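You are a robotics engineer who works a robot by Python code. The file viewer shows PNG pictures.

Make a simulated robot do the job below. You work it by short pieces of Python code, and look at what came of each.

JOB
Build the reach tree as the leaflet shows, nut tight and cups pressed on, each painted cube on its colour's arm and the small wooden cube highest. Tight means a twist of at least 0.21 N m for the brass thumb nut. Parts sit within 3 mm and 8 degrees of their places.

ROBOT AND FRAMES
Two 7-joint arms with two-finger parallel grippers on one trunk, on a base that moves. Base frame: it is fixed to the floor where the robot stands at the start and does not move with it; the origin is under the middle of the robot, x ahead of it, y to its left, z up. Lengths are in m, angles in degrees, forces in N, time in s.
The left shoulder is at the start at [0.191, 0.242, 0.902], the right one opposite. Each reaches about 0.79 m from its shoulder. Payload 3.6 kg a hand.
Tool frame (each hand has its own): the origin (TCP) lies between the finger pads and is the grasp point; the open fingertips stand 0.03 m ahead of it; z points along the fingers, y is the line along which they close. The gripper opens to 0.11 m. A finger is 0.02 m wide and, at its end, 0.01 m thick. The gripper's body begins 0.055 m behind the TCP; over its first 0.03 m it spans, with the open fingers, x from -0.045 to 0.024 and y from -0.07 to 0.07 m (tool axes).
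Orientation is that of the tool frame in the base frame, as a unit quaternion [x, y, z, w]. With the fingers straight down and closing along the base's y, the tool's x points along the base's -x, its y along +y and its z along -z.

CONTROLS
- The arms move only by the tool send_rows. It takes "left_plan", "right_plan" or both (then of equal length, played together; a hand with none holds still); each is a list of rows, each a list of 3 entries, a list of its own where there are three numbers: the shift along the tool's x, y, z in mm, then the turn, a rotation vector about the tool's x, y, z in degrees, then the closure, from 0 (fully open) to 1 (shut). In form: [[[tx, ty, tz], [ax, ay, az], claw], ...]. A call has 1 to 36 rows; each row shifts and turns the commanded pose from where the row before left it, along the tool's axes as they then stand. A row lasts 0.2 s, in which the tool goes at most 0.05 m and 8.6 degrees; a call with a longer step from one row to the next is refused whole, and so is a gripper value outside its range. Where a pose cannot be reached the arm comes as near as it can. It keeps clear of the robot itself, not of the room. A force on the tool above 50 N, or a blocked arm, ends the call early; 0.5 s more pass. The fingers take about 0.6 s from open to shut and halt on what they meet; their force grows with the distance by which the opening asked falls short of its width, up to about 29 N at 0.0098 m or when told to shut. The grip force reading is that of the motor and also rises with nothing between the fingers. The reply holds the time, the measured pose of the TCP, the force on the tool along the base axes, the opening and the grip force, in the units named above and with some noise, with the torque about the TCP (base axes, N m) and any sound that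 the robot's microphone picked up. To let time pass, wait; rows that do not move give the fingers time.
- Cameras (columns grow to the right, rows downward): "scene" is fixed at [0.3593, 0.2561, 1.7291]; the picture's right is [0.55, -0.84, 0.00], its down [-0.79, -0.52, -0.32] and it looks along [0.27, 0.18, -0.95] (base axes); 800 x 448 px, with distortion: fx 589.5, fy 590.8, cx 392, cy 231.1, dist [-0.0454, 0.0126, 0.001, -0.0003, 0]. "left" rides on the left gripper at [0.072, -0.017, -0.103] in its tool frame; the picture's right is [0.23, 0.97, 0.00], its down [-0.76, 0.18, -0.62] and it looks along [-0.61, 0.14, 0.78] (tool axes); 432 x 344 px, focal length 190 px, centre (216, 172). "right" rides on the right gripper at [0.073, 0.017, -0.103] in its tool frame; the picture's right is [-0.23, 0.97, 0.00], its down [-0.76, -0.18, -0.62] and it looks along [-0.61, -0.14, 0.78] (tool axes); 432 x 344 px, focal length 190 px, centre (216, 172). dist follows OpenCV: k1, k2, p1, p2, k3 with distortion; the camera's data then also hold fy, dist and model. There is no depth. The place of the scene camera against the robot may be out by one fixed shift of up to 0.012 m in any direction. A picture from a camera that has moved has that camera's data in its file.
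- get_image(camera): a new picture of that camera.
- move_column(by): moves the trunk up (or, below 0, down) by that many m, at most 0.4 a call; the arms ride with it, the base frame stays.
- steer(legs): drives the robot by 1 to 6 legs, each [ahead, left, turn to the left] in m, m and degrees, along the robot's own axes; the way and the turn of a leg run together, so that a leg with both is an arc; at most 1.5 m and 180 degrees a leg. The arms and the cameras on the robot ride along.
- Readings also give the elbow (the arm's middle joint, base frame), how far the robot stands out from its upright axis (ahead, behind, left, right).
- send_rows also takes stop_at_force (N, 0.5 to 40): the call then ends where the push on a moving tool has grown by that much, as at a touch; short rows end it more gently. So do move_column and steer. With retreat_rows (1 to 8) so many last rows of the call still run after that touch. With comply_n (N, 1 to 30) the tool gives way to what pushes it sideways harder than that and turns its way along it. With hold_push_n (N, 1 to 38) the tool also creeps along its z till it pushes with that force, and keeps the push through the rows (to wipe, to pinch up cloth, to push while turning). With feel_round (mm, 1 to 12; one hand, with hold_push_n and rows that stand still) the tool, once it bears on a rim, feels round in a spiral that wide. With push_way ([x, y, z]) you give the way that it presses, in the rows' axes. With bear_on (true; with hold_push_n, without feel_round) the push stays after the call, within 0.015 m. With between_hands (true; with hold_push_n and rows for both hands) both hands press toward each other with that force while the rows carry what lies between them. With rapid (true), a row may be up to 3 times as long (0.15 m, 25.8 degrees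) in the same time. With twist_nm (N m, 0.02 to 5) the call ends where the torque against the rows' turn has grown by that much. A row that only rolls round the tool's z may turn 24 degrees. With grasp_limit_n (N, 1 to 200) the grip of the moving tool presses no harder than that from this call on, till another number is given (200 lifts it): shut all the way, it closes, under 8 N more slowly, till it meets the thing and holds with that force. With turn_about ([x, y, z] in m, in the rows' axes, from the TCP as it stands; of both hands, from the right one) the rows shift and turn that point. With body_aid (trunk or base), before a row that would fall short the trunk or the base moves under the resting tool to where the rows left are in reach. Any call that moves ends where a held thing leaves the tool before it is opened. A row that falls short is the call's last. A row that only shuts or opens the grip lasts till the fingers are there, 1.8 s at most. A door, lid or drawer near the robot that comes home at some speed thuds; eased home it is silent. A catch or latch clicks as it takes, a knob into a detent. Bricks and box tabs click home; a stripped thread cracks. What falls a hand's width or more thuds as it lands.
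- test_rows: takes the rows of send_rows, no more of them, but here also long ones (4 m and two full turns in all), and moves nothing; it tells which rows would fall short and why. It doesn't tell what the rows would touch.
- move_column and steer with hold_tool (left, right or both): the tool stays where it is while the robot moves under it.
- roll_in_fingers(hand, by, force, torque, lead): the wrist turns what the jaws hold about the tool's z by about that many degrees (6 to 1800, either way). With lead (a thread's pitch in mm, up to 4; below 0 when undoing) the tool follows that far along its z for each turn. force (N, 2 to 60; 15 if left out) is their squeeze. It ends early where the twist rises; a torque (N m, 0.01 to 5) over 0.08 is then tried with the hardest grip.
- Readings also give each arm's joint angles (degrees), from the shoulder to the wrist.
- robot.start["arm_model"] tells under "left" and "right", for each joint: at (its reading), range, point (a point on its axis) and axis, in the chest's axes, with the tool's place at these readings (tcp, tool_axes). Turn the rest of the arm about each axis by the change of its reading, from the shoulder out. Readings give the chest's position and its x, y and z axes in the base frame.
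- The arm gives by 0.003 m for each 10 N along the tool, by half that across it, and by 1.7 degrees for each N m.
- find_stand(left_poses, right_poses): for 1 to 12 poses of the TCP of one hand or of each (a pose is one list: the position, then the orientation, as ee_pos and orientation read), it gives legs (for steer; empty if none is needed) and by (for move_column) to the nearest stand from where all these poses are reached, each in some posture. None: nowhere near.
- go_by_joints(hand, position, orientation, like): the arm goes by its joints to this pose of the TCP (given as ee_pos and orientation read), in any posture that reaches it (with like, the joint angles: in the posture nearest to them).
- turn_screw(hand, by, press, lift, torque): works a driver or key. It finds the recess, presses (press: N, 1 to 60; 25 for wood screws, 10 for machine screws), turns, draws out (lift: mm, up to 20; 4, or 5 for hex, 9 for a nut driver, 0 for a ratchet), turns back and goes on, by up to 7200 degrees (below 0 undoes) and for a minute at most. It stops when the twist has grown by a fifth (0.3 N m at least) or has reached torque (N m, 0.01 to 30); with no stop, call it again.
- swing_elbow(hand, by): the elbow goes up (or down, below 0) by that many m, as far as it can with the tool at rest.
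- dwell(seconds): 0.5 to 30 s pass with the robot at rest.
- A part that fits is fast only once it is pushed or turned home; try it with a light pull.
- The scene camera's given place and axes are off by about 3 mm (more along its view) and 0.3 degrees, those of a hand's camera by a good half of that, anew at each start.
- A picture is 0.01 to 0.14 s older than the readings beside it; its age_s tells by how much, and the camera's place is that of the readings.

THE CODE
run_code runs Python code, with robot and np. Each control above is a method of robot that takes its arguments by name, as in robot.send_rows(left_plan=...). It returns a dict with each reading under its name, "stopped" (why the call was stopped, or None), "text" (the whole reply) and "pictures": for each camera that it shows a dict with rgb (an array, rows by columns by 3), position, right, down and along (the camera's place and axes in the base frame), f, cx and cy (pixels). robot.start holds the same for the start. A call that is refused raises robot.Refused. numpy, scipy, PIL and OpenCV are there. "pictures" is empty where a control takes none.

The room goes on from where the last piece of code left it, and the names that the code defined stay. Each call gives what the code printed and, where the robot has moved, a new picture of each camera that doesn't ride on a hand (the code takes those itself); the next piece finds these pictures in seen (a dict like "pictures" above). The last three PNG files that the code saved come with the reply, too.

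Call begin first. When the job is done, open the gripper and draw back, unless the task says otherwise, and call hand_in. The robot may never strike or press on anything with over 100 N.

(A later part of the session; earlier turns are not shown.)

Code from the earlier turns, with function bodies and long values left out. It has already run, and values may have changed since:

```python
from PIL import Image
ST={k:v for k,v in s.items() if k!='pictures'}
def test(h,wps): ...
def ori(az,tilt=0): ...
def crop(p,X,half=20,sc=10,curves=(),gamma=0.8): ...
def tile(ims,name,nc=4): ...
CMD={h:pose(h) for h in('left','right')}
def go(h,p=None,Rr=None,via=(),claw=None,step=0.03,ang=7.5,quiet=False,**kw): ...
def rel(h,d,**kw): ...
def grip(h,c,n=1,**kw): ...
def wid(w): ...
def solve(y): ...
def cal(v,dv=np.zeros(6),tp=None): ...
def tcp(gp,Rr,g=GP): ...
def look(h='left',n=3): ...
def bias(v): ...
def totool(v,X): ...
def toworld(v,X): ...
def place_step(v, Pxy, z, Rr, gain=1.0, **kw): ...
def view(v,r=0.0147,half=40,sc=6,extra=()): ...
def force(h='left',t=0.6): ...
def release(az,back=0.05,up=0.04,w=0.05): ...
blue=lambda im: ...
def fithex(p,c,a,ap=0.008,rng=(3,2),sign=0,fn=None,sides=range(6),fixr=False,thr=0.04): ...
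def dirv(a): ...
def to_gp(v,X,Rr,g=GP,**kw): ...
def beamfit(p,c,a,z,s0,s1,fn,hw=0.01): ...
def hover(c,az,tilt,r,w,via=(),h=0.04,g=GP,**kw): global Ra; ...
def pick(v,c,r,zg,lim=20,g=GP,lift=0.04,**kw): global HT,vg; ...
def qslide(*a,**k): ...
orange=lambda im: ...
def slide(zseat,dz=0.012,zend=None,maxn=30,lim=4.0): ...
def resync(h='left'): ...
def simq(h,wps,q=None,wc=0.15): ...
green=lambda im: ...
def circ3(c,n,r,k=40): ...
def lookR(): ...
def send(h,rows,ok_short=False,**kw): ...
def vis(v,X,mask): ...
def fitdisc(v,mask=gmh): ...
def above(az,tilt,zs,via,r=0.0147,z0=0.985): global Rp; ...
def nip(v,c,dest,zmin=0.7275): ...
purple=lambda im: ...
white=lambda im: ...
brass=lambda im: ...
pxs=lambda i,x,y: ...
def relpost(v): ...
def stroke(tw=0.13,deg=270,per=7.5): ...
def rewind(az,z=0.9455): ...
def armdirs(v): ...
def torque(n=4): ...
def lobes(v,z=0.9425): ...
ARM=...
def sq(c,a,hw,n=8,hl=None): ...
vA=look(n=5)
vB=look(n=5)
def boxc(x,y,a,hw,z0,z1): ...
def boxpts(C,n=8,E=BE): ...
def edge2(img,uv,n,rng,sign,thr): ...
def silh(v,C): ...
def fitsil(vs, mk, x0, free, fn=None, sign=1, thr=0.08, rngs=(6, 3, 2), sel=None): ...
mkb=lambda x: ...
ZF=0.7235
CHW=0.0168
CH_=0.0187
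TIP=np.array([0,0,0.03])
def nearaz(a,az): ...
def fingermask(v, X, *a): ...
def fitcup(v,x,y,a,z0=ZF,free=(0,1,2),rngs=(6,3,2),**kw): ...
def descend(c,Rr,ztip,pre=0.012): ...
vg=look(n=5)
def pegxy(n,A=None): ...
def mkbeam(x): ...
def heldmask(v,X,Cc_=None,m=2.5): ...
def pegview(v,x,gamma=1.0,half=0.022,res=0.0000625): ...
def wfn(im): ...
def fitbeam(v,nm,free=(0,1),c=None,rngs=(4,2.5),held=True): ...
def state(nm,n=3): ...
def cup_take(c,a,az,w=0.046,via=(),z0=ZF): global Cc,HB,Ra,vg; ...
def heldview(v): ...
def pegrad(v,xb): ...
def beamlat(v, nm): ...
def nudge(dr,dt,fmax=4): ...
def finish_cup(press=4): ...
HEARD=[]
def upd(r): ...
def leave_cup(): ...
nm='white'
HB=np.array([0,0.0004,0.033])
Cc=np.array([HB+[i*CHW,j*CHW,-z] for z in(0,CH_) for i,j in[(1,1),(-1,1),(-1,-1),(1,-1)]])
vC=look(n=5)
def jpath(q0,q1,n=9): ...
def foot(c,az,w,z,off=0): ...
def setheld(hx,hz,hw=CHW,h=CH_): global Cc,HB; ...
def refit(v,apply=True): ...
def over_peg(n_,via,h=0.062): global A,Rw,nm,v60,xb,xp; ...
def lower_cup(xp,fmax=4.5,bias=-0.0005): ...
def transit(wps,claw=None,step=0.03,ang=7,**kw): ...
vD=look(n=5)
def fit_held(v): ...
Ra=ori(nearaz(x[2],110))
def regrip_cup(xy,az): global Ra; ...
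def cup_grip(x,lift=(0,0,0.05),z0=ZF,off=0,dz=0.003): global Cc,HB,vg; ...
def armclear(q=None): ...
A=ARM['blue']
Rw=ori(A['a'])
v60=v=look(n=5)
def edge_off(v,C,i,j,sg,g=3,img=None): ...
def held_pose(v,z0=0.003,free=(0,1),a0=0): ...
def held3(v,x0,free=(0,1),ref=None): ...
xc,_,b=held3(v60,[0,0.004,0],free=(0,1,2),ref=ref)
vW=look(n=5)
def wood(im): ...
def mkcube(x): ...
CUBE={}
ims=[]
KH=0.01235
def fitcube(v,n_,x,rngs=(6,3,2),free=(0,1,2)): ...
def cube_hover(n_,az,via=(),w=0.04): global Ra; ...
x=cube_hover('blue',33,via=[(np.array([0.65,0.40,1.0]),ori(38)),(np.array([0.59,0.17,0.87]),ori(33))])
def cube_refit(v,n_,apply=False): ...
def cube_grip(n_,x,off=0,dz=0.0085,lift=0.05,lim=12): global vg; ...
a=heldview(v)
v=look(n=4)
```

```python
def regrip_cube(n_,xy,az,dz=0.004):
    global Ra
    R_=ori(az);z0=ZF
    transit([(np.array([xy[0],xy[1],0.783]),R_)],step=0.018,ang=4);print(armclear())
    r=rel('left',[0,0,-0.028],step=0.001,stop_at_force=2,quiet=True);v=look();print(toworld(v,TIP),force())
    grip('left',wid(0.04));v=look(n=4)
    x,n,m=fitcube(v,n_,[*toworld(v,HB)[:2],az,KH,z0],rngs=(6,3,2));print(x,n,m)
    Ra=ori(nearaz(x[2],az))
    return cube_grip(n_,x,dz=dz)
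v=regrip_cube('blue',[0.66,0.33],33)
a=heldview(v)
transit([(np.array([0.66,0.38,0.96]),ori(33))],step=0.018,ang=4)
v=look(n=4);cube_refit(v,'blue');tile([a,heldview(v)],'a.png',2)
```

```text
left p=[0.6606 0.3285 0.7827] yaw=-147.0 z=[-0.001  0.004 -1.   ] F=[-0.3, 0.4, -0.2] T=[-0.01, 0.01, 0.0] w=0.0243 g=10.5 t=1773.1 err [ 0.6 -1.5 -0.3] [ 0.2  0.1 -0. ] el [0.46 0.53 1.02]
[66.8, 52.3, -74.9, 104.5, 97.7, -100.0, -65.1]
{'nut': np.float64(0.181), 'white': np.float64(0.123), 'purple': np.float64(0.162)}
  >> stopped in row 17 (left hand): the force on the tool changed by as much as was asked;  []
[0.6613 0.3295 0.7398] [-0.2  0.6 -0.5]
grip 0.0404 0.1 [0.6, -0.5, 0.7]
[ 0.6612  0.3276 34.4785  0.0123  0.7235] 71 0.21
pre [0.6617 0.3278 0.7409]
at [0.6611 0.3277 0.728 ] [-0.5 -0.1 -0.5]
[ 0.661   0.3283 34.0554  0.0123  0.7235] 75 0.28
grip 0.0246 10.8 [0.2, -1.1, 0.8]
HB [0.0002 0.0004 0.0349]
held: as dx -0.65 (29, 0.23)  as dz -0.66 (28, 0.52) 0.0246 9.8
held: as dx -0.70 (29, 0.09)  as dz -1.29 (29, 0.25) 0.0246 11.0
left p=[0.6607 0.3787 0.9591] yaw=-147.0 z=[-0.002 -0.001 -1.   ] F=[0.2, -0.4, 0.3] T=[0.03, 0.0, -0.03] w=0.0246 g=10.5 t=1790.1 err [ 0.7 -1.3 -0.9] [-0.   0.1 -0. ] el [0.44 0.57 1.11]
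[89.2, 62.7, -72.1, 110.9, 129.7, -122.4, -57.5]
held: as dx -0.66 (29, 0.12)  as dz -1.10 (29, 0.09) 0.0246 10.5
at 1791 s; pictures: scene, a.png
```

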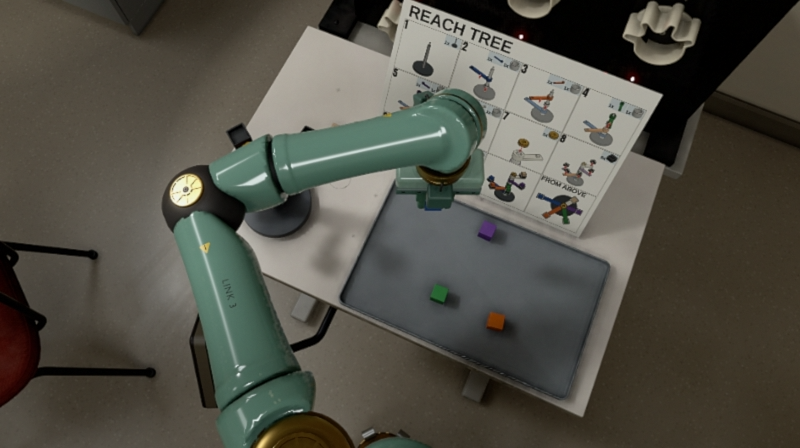

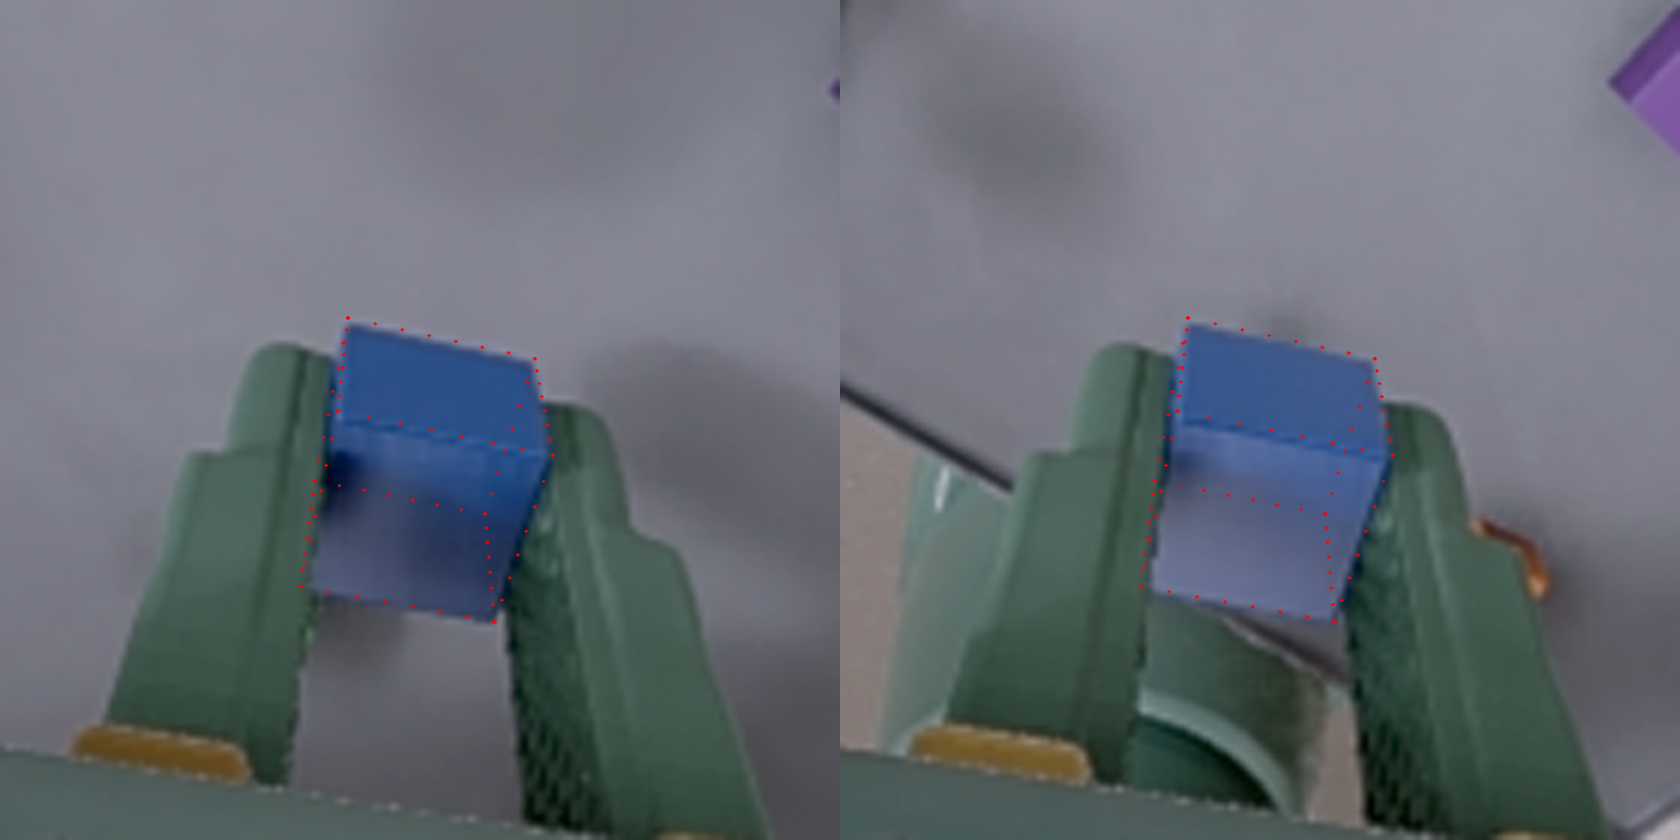

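```python
cube_refit(v,'blue',True)
print({n:ARM[n].get('cup') for n in ARM})
def fit_on_cup(v,nm,c=None,rngs=(5,3,2),held=True,free=(0,1)):
    A=ARM[nm];c0=A['cup'];c=c0 if c is None else c
    return fitsil(v,mkb,[c[0],c[1],A['a'],CHW,c0[2],c0[2]+CH_],free,sign=1,thr=0.05,rngs=rngs,sel=lambda v,X,i,j:fingermask(v,X)&(abs(i-j)!=4)&(heldmask(v,X) if held else True))
def cupview(v,x,half=55,sc=8):
    C=mkb(x);inner=sq([x[0],x[1],x[5]],x[2],0.0142,12)
    return crop(v,toworld(v,HB),half,sc,[(boxpts(C,12),(255,0,0)),(inner,(0,255,0)),(boxpts(toworld(v,Cc)),(255,255,0))],gamma=0.6)[0]
def over_cup(n_,via,h=0.058):
    global nm,A,Rw,v60,xc
    nm=n_;A=ARM[nm];Rw=ori(A['a'])
    tg=tcp(A['cup']+[0,0,h],Rw,HB)
    wps=list(via)+[(tg,Rw)]
    t=test('left',wps+[(tg-[0,0,h-0.008],Rw)])
    if 'every' not in t: print(t);raise Exception('reach')
    go('left',*wps[-1],via=wps[:-1],step=0.018,ang=4)
    v60=v=look(n=5);print(toworld(v,HB),v['q'],armclear());cube_refit(v,nm)
    xc,n,m=fit_on_cup(v,nm);print(xc,n,m,(xc[:2]-A['cup'][:2])*1000,fit_on_cup(v,nm,xc,(2,),free=(0,1,2)))
    Image.fromarray(cupview(v,xc)).save('a.png')
ARM['blue']['cup'][2]=0.7617;ARM['orange']['cup'][2]=0.800;ARM['green']['cup'][2]=0.838;ARM['purple']['cup'][2]=0.876;ARM['white']['cup'][2]=0.9143
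over_cup('blue',[(np.array([0.67,0.55,0.99]),ori(22)),(np.array([0.70,0.659,0.95]),ori(4.7))])
```

```text
held: as dx -0.66 (29, 0.12)  as dz -1.10 (29, 0.09) 0.0246 10.5
{'blue': array([0.6998, 0.6596, 0.7623]), 'orange': array([0.6242, 0.7468, 0.8008]), 'green': array([0.5249, 0.7272, 0.8385]), 'purple': array([0.4981, 0.6444, 0.8752]), 'white': array([0.5456, 0.5922, 0.9143])}
left p=[0.7015 0.657  0.8538] yaw=-175.3 z=[-0.006  0.004 -1.   ] F=[-1.0, -0.5, -0.1] T=[0.02, -0.06, -0.03] w=0.0246 g=10.7 t=1796.3 err [ 1.2 -3.1 -0.8] [0.2 0.4 0. ] el [0.43 0.57 1.07]
[0.7003 0.6577 0.8187] [70.4, 63.8, -56.7, 56.1, 109.3, -105.6, -153.2] {'nut': np.float64(0.115), 'white': np.float64(0.112), 'purple': np.float64(0.158)}
held: as dx 0.04 (25, 0.15)  as dz -0.03 (25, 0.20) 0.0246 10.8
[0.7007 0.6587 4.7    0.0168 0.7617 0.7804] 34 0.16 [ 0.8893 -0.9446] (array([0.7007, 0.6587, 4.3983, 0.0168, 0.7617, 0.7804]), 34, 0.14)
at 1797 s; pictures: scene, a.png
```

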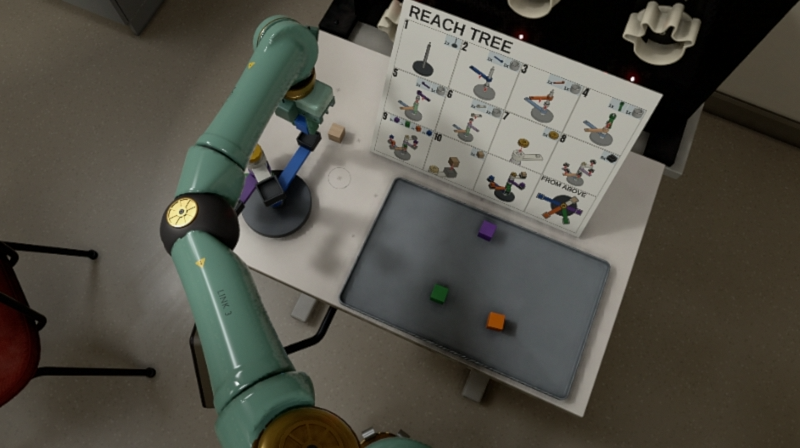

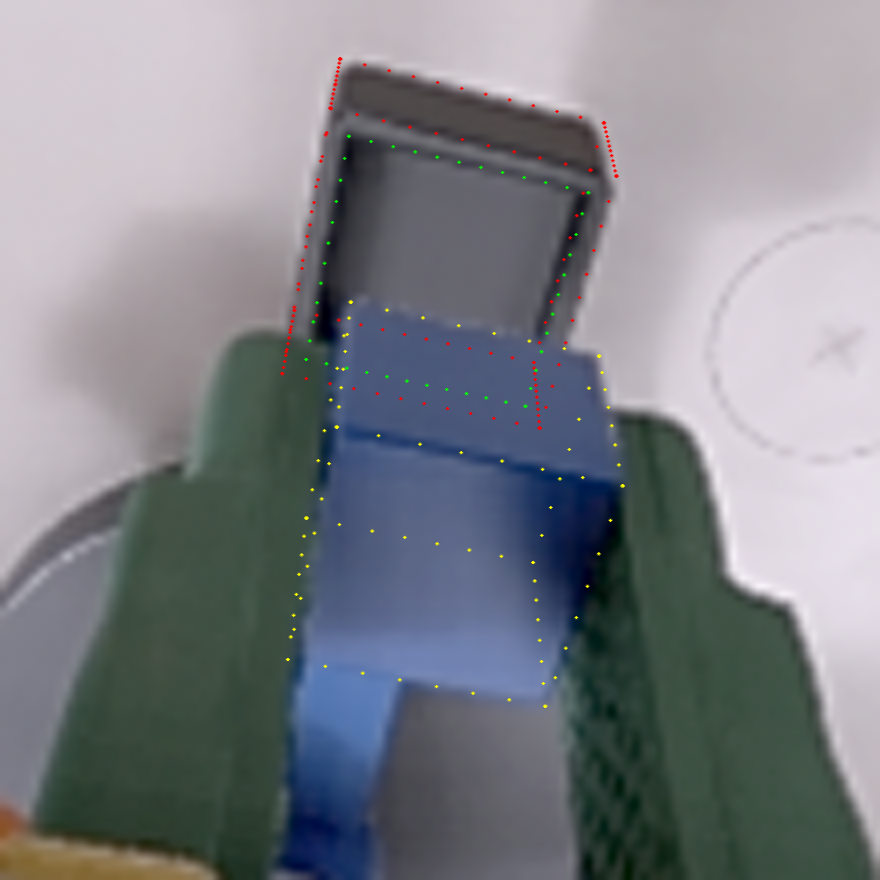

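```python
def align_cube(v,xc,h,gain=1.0):
    zr=A['cup'][2]+CH_;c=toworld(v,HB)
    d=np.r_[(xc[:2]-c[:2])*gain,zr+h-c[2]]
    r=go('left',CMD['left'][0]+d,Rw,quiet=True,step=0.006 if d[2]<-0.01 else 0.002,stop_at_force=2.5)
    v=look(n=4);x2,n,m=fit_on_cup(v,nm,xc,(4,2));c=toworld(v,HB);e=c[:2]-x2[:2]
    print('above rim %.1f rad %.1f tan %.1f'%((c[2]-zr)*1000,e@dirv(A['a'])[:2]*1000,e@dirv(A['a']+90)[:2]*1000),n,m,'F',ST['left_wrist_force'],'stopped' if r['stopped'] else '')
    return v,(x2 if n>12 else xc)
def lower_cube():
    global xc
    v,xc=align_cube(v60,xc,0.008);dx=cube_refit(v,nm)
    if abs(dx)>0.0009: raise Exception('moved in hand')
    v,xc=align_cube(v,xc,0.002,0.8);a=cupview(v,xc,45,9)
    tipup=HB[2]-0.03
    v,xc=align_cube(v,xc,-min(tipup-0.0008,0.0075),0.7);b=cupview(v,xc,45,9)
    print(force());tile([a,b],'a.png',2);return v
v=lower_cube()
```

```text
above rim 9.3 rad 1.7 tan 1.4 31 0.07 F [0.4, 0.5, 0.4] 
held: as dx 0.61 (20, 0.14)  as dz 1.31 (21, 0.11) 0.0246 10.5
above rim 1.1 rad -0.7 tan 0.5 30 0.09 F [-0.3, 0.2, 0.2] 
  >> stopped in row 4 (left hand): the force on the tool changed by as much as was asked;  []
above rim -2.0 rad -0.5 tan -0.0 29 0.1 F [0.6, -0.3, 1.9] stopped
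[-0.3  0.   2.6]
at 1804 s; pictures: scene, a.png
```

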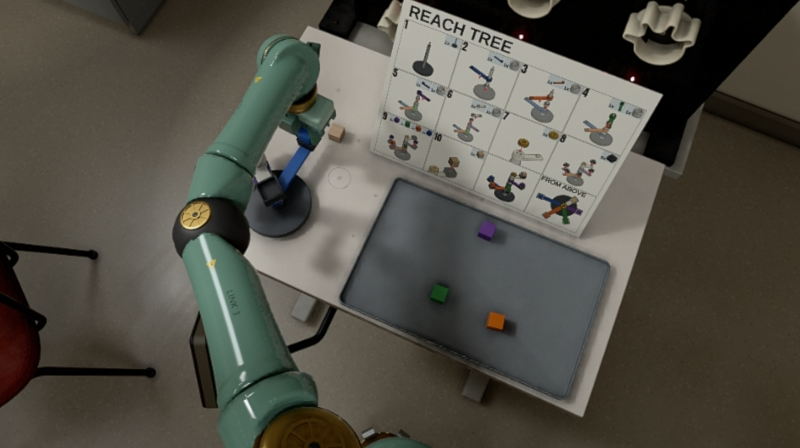

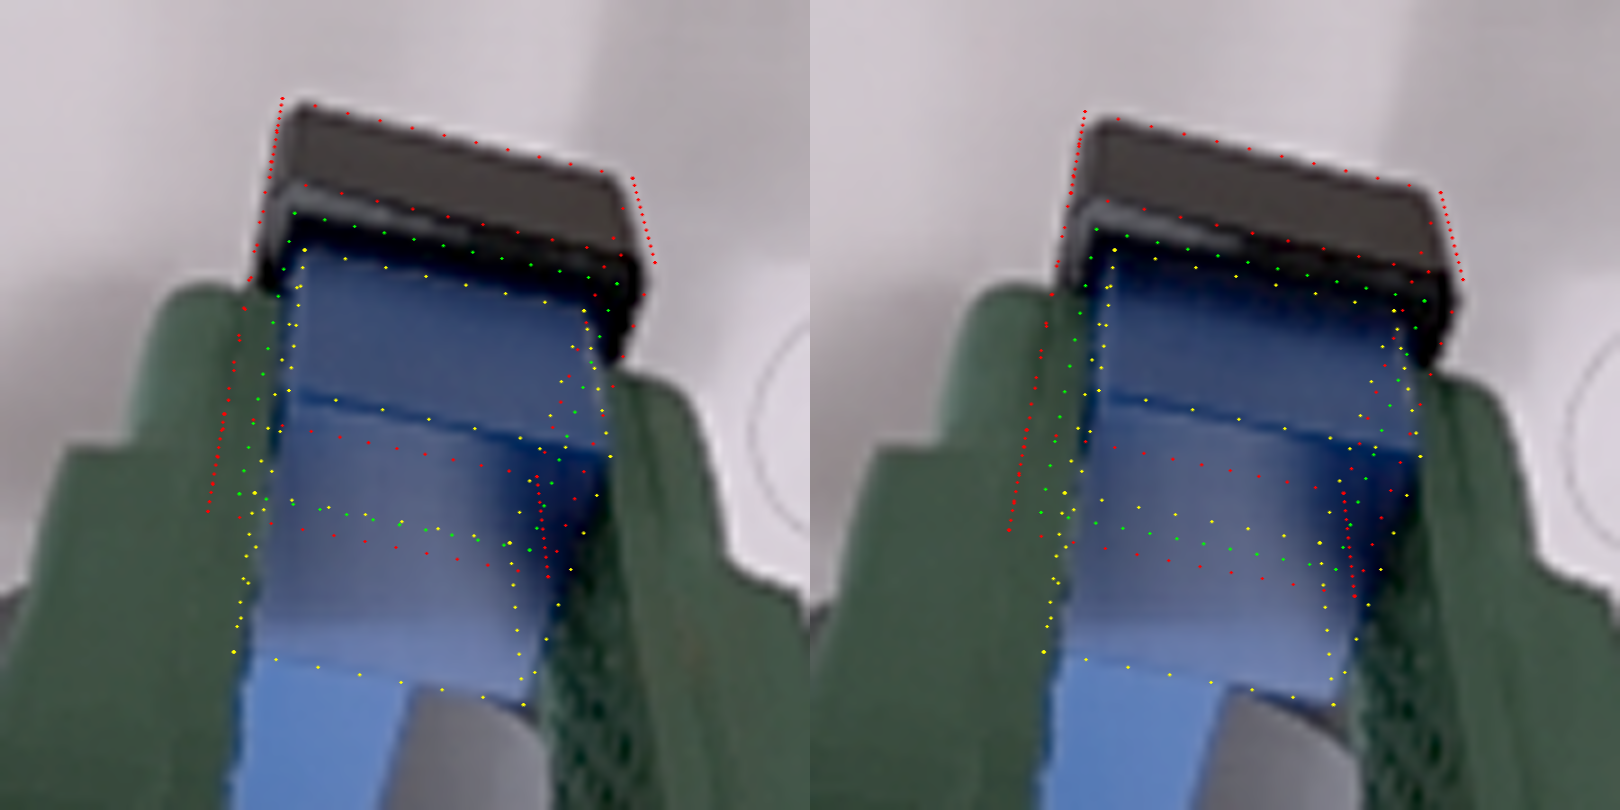

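```python
def let_cube():
    for i in range(4):
        if force()[2]<0.9: break
        rel('left',[0,0,0.0006],quiet=True)
    print(ST['left_wrist_force'])
    grip('left',wid(0.029));v=look(n=4);a=cupview(v,xc,45,9)
    grip('left',wid(0.042))
    resync();rel('left',[0,0,0.05],quiet=True,step=0.01)
    v=look(n=5);x2,n,m=fit_on_cup(v,nm,xc,(4,2),held=False);print(x2,n,m)
    kw=dict(fn=CUBE[nm]['fn'],sign=-1,thr=0.03)
    b=crop(v,[x2[0],x2[1],x2[5]],45,9,[(boxpts(mkb(x2),12),(255,0,0)),(boxpts(mkcube([x2[0],x2[1],A['a'],KH,x2[4]+0.010])),(255,255,0))],gamma=0.6)[0]
    tile([a,b],'a.png',2);ARM[nm]['vdone']=v;print(HEARD[5:]);return v
v=let_cube()
```

```text
[-0.2, 0.0, 0.1]
grip 0.0304 0.0 [-0.2, 0.5, 0.5]
grip 0.0416 0.1 [-0.2, -0.6, -0.5]
[0.7005 0.6584 4.7    0.0168 0.7617 0.7804] 47 0.18
[]
at 1810 s; pictures: scene, a.png
```

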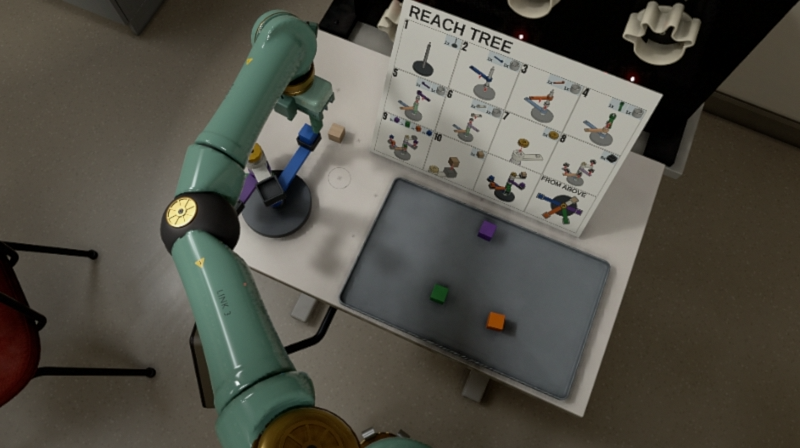

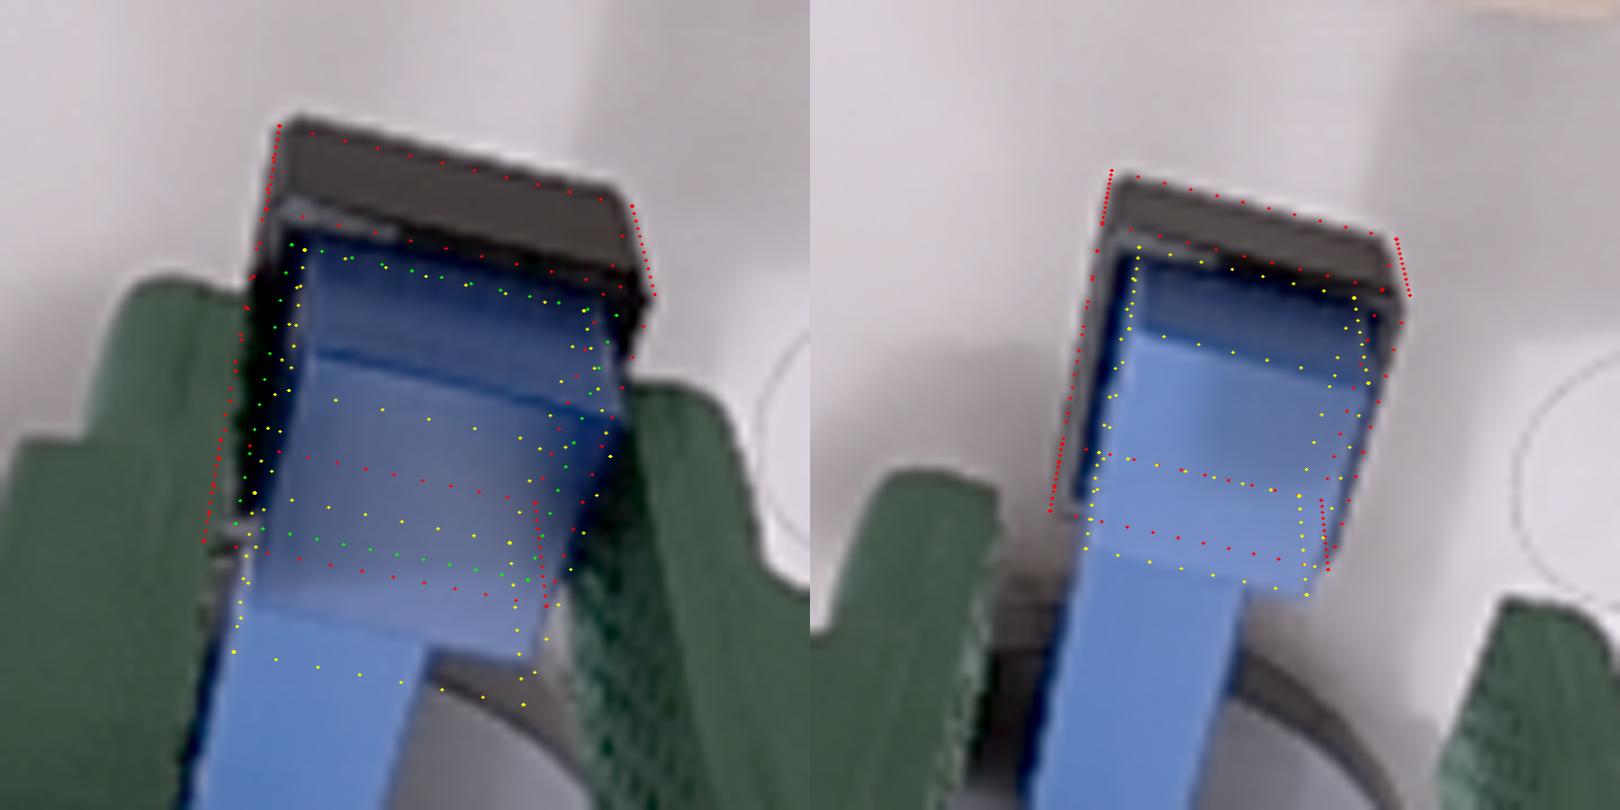

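```python
p=CMD['left'][0]
transit([(np.r_[p[:2],0.95],Rw),(np.array([0.67,0.55,0.99]),ori(30)),(np.array([0.65,0.36,0.97]),ori(70))])
x=cube_hover('orange',109,via=[(np.array([0.61,0.22,0.87]),ori(105))])
v=cube_grip('orange',x,dz=0.005)
a=heldview(v)
transit([(np.array([0.63,0.28,0.90]),ori(105)),(np.array([0.66,0.40,0.96]),ori(98))],step=0.018,ang=4)
v=look(n=4);cube_refit(v,'orange');tile([a,heldview(v)],'a.png',2)
```

```text
left p=[0.65   0.3609 0.9702] yaw=-110.0 z=[-0.001  0.002 -1.   ] F=[0.0, -0.4, -0.3] T=[0.01, -0.01, 0.01] w=0.0416 g=0.0 t=1814.0 err [0.  0.9 0.2] [0.1 0.1 0. ] el [0.45 0.57 1.12]
[93.5, 62.4, -76.2, 114.6, 131.1, -121.0, -16.7]
left p=[0.6094 0.2008 0.7935] yaw=-71.4 z=[-0.003  0.002 -1.   ] F=[0.0, -0.2, -0.1] T=[-0.02, 0.01, 0.0] w=0.0397 g=0.0 t=1817.2 err [ 1.4 -2.2 -2. ] [ 0.1  0.2 -0.2] el [0.52 0.47 1.03]
[ 0.6091  0.2032 19.3917  0.0123  0.7235] 62 0.16 [77.5, 38.1, -91.1, 114.0, 97.7, -100.6, 37.1] {'nut': np.float64(0.203), 'white': np.float64(0.146), 'purple': np.float64(0.21)}
pre [0.6077 0.2039 0.7423]
at [0.6096 0.2044 0.73  ] [0.7 0.5 1.3]
[ 0.609   0.2021 18.6754  0.0123  0.7235] 74 0.1
grip 0.0243 10.6 [0.3, 0.0, 0.2]
HB [-0.0019  0.0004  0.0363]
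held: as dx -0.27 (29, 0.06)  as dz -0.47 (29, 0.07) 0.0243 10.7
held: as dx 2.24 (17, 0.03)  as dz 5.67 (28, 0.23) 0.0242 10.8
left p=[0.6607 0.3983 0.9597] yaw=-82.0 z=[-0.001 -0.002 -1.   ] F=[0.0, 0.0, -0.9] T=[0.0, 0.02, 0.0] w=0.0242 g=10.9 t=1831.1 err [ 0.7 -1.7 -0.3] [-0.1  0.1  0. ] el [0.43 0.58 1.13]
[95.3, 66.0, -80.1, 109.9, 128.6, -116.8, 0.9]
held: as dx 2.17 (15, 0.04)  as dz 5.66 (28, 0.23) 0.0242 10.7
at 1832 s; pictures: scene, b.png, a.png
```

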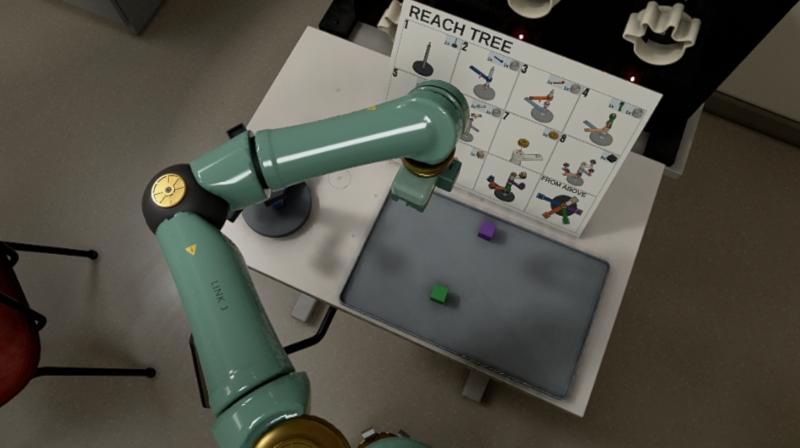

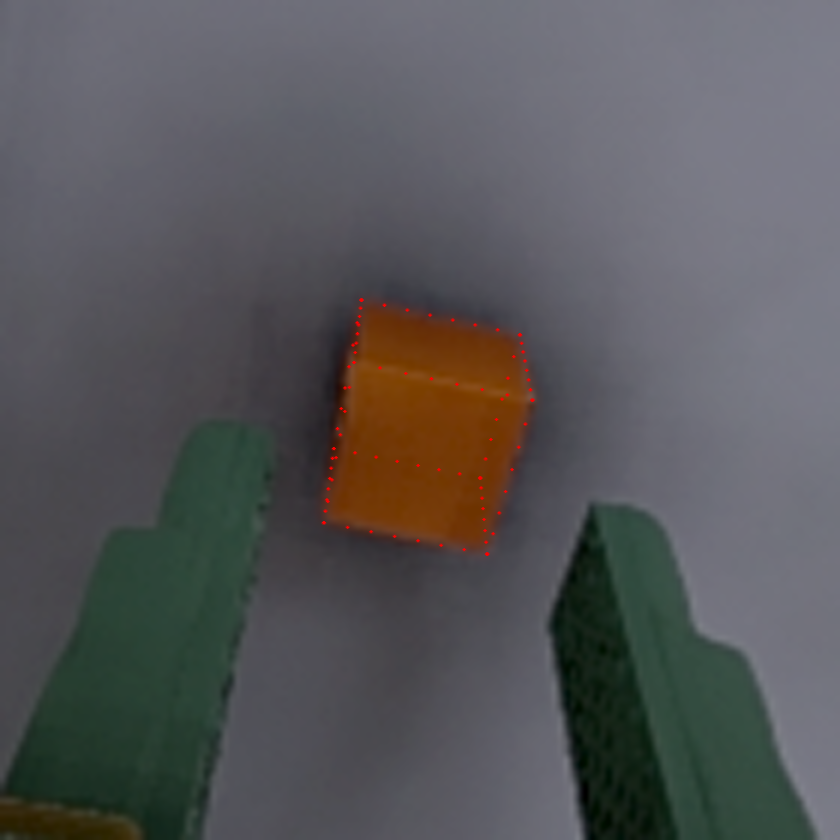

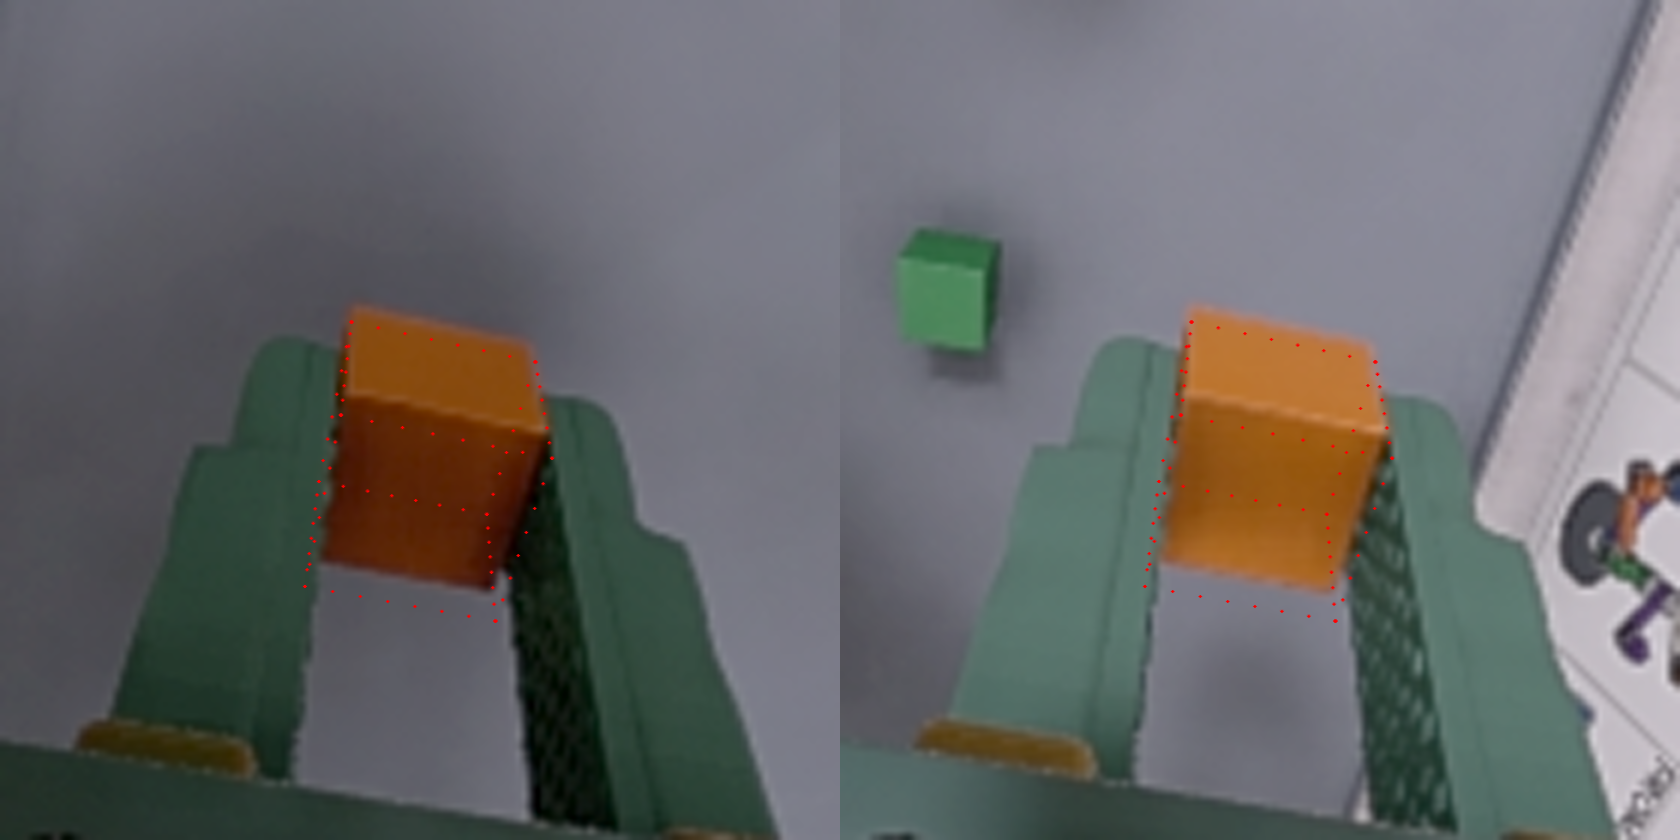

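```python
setheld(HB[0]-0.00025,HB[2]+0.0061,KH,2*KH);cube_refit(v,'orange')
over_cup('orange',[(np.array([0.66,0.52,1.015]),ori(90)),(np.array([0.645,0.70,1.01]),ori(68)),(np.array([0.625,0.748,0.97]),ori(64.7))])
```

```text
held: as dx -0.11 (28, 0.15)  as dz -0.08 (28, 0.19) 0.0242 10.7
left p=[0.6272 0.7513 0.8996] yaw=-115.3 z=[-0.004  0.002 -1.   ] F=[-0.1, -0.3, -0.3] T=[0.0, 0.05, 0.02] w=0.0242 g=10.6 t=1838.2 err [ 2.5  2.3 -0.8] [ 0.1  0.2 -0. ] el [0.38 0.6  1.1 ]
[0.6248 0.7496 0.858 ] [76.5, 75.5, -63.7, 50.9, 117.7, -106.8, -107.2] {'nut': np.float64(0.163), 'white': np.float64(0.177), 'purple': np.float64(0.19)}
held: as dx 0.02 (23, 0.10)  as dz 0.00 (23, 0.12) 0.0242 10.2
[ 0.6243  0.7475 64.7     0.0168  0.8     0.8187] 38 0.1 [0.0786 0.6257] (array([ 0.6242,  0.7475, 64.5797,  0.0168,  0.8   ,  0.8187]), 38, 0.1)
at 1839 s; pictures: scene, a.png
```

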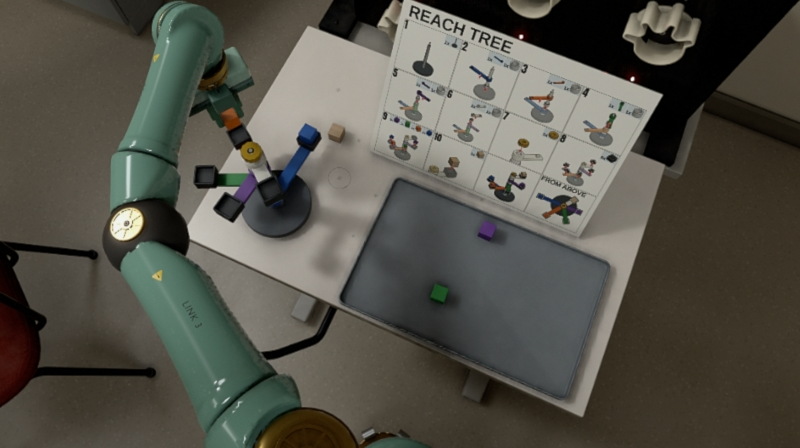

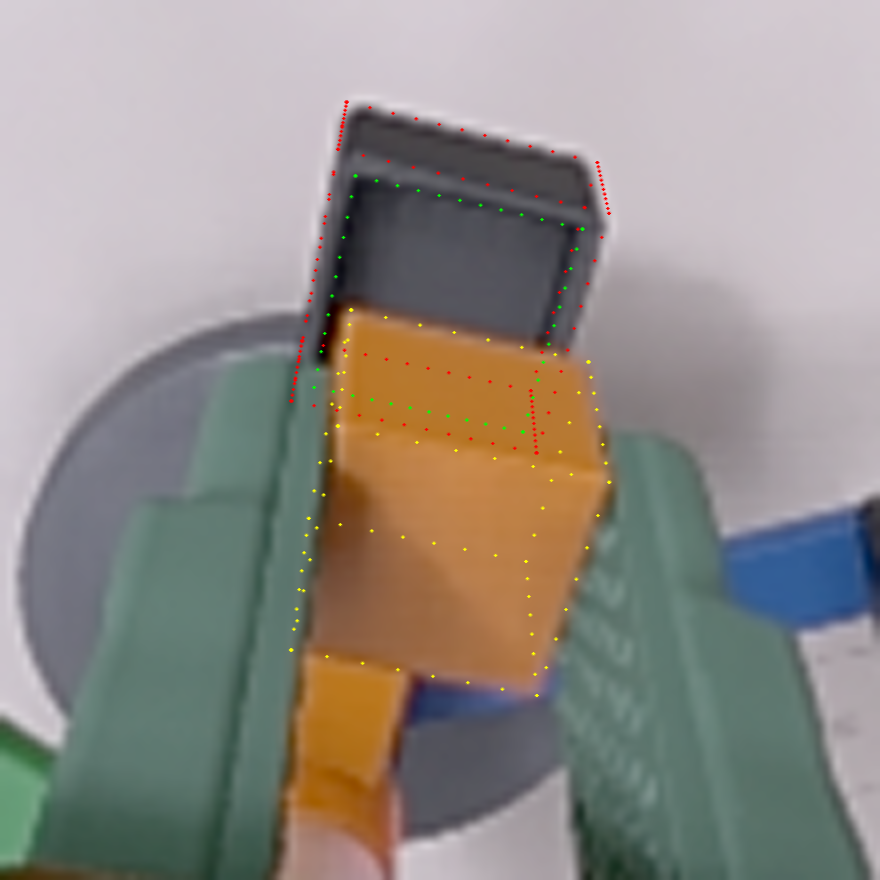

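```python
def lower_cube():
    global xc
    v,xc=align_cube(v60,xc,0.008);dx=cube_refit(v,nm)
    if abs(dx)>0.0012: raise Exception('moved in hand')
    v,xc=align_cube(v,xc,0.003,0.8);a=cupview(v,xc,45,9)
    tipup=HB[2]-0.03
    v,xc=align_cube(v,xc,-min(tipup-0.0015,0.0095),0.7);b=cupview(v,xc,45,9)
    print(force());tile([a,b],'a.png',2);return v
v=lower_cube()
```

```text
above rim 8.1 rad -1.7 tan -1.3 29 0.09 F [-0.3, -0.3, -0.2] 
held: as dx 0.09 (22, 0.13)  as dz 0.12 (22, 0.17) 0.0242 10.6
above rim 3.4 rad -0.4 tan -1.3 26 0.07 F [-0.2, -0.4, -0.5] 
  >> stopped in row 4 (left hand): the force on the tool changed by as much as was asked;  []
above rim -6.7 rad 0.2 tan -0.4 23 0.05 F [0.4, 0.8, 0.4] stopped
[ 0.6 -0.2  0.1]
at 1845 s; pictures: scene, a.png
```

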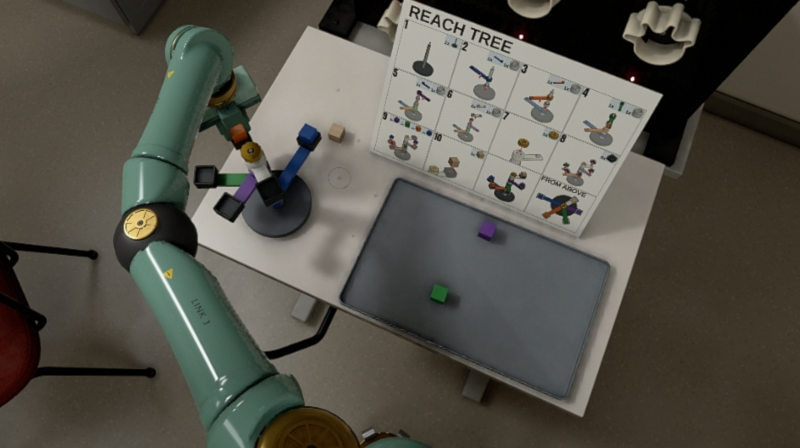

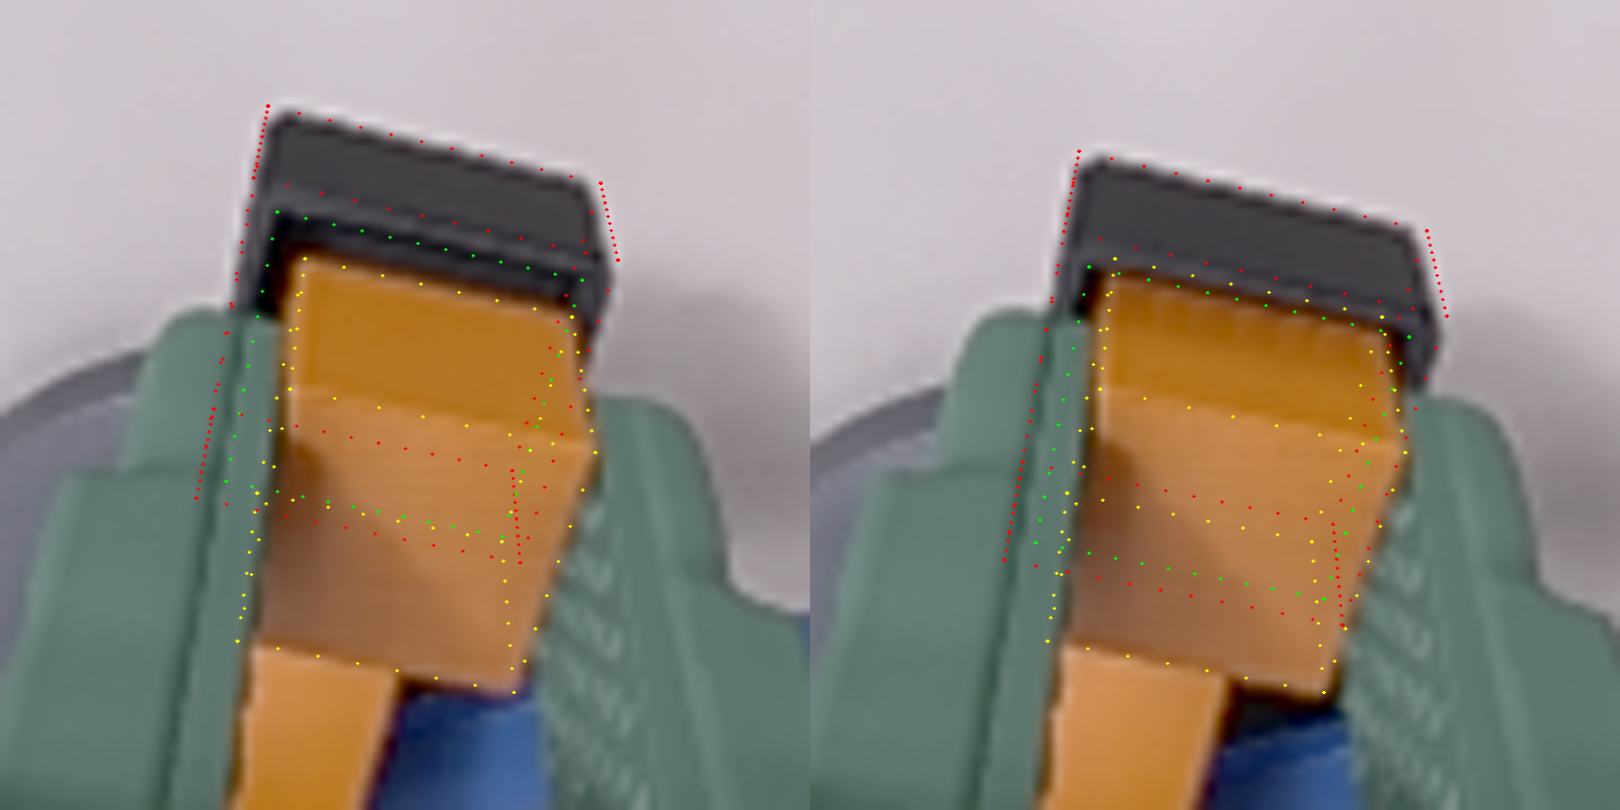

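```python
v=let_cube()
import shutil;shutil.copy('a.png','c.png')
p=CMD['left'][0]
transit([(np.r_[p[:2],0.97],Rw),(np.array([0.645,0.70,1.01]),ori(68)),(np.array([0.66,0.50,1.01]),ori(85)),(np.array([0.63,0.36,0.95]),ori(98))])
x=cube_hover('green',100,via=[(np.array([0.60,0.315,0.87]),ori(100))])
```

```text
[0.4, 0.0, 0.7]
grip 0.0292 0.1 [-0.3, 0.2, 1.2]
grip 0.0425 0.0 [0.6, 0.1, 0.3]
[ 0.6243  0.7477 64.7     0.0168  0.8     0.8187] 46 0.12
[]
left p=[0.6298 0.3581 0.9531] yaw=-81.9 z=[ 0.006  0.    -1.   ] F=[-0.2, 0.1, -0.3] T=[-0.03, 0.03, 0.05] w=0.0425 g=0.0 t=1855.0 err [-0.2 -1.9  3.1] [ 0.  -0.3  0.1] el [0.43 0.57 1.11]
[89.7, 64.6, -75.7, 119.3, 127.2, -117.9, 11.7]
left p=[0.5946 0.3098 0.7959] yaw=-80.2 z=[ 0.  0. -1.] F=[-0.8, -0.1, -0.2] T=[-0.01, -0.02, 0.0] w=0.0395 g=0.1 t=1857.2 err [-1.1  0.5  0.4] [-0. -0.  0.] el [0.44 0.55 1.04]
[ 0.5952  0.3087 11.283   0.0123  0.7235] 61 0.18 [67.9, 57.6, -81.1, 120.2, 95.3, -98.8, 12.9] {'nut': np.float64(0.192), 'white': np.float64(0.139), 'purple': np.float64(0.168)}
at 1858 s; pictures: scene, a.png, c.png, b.png
```

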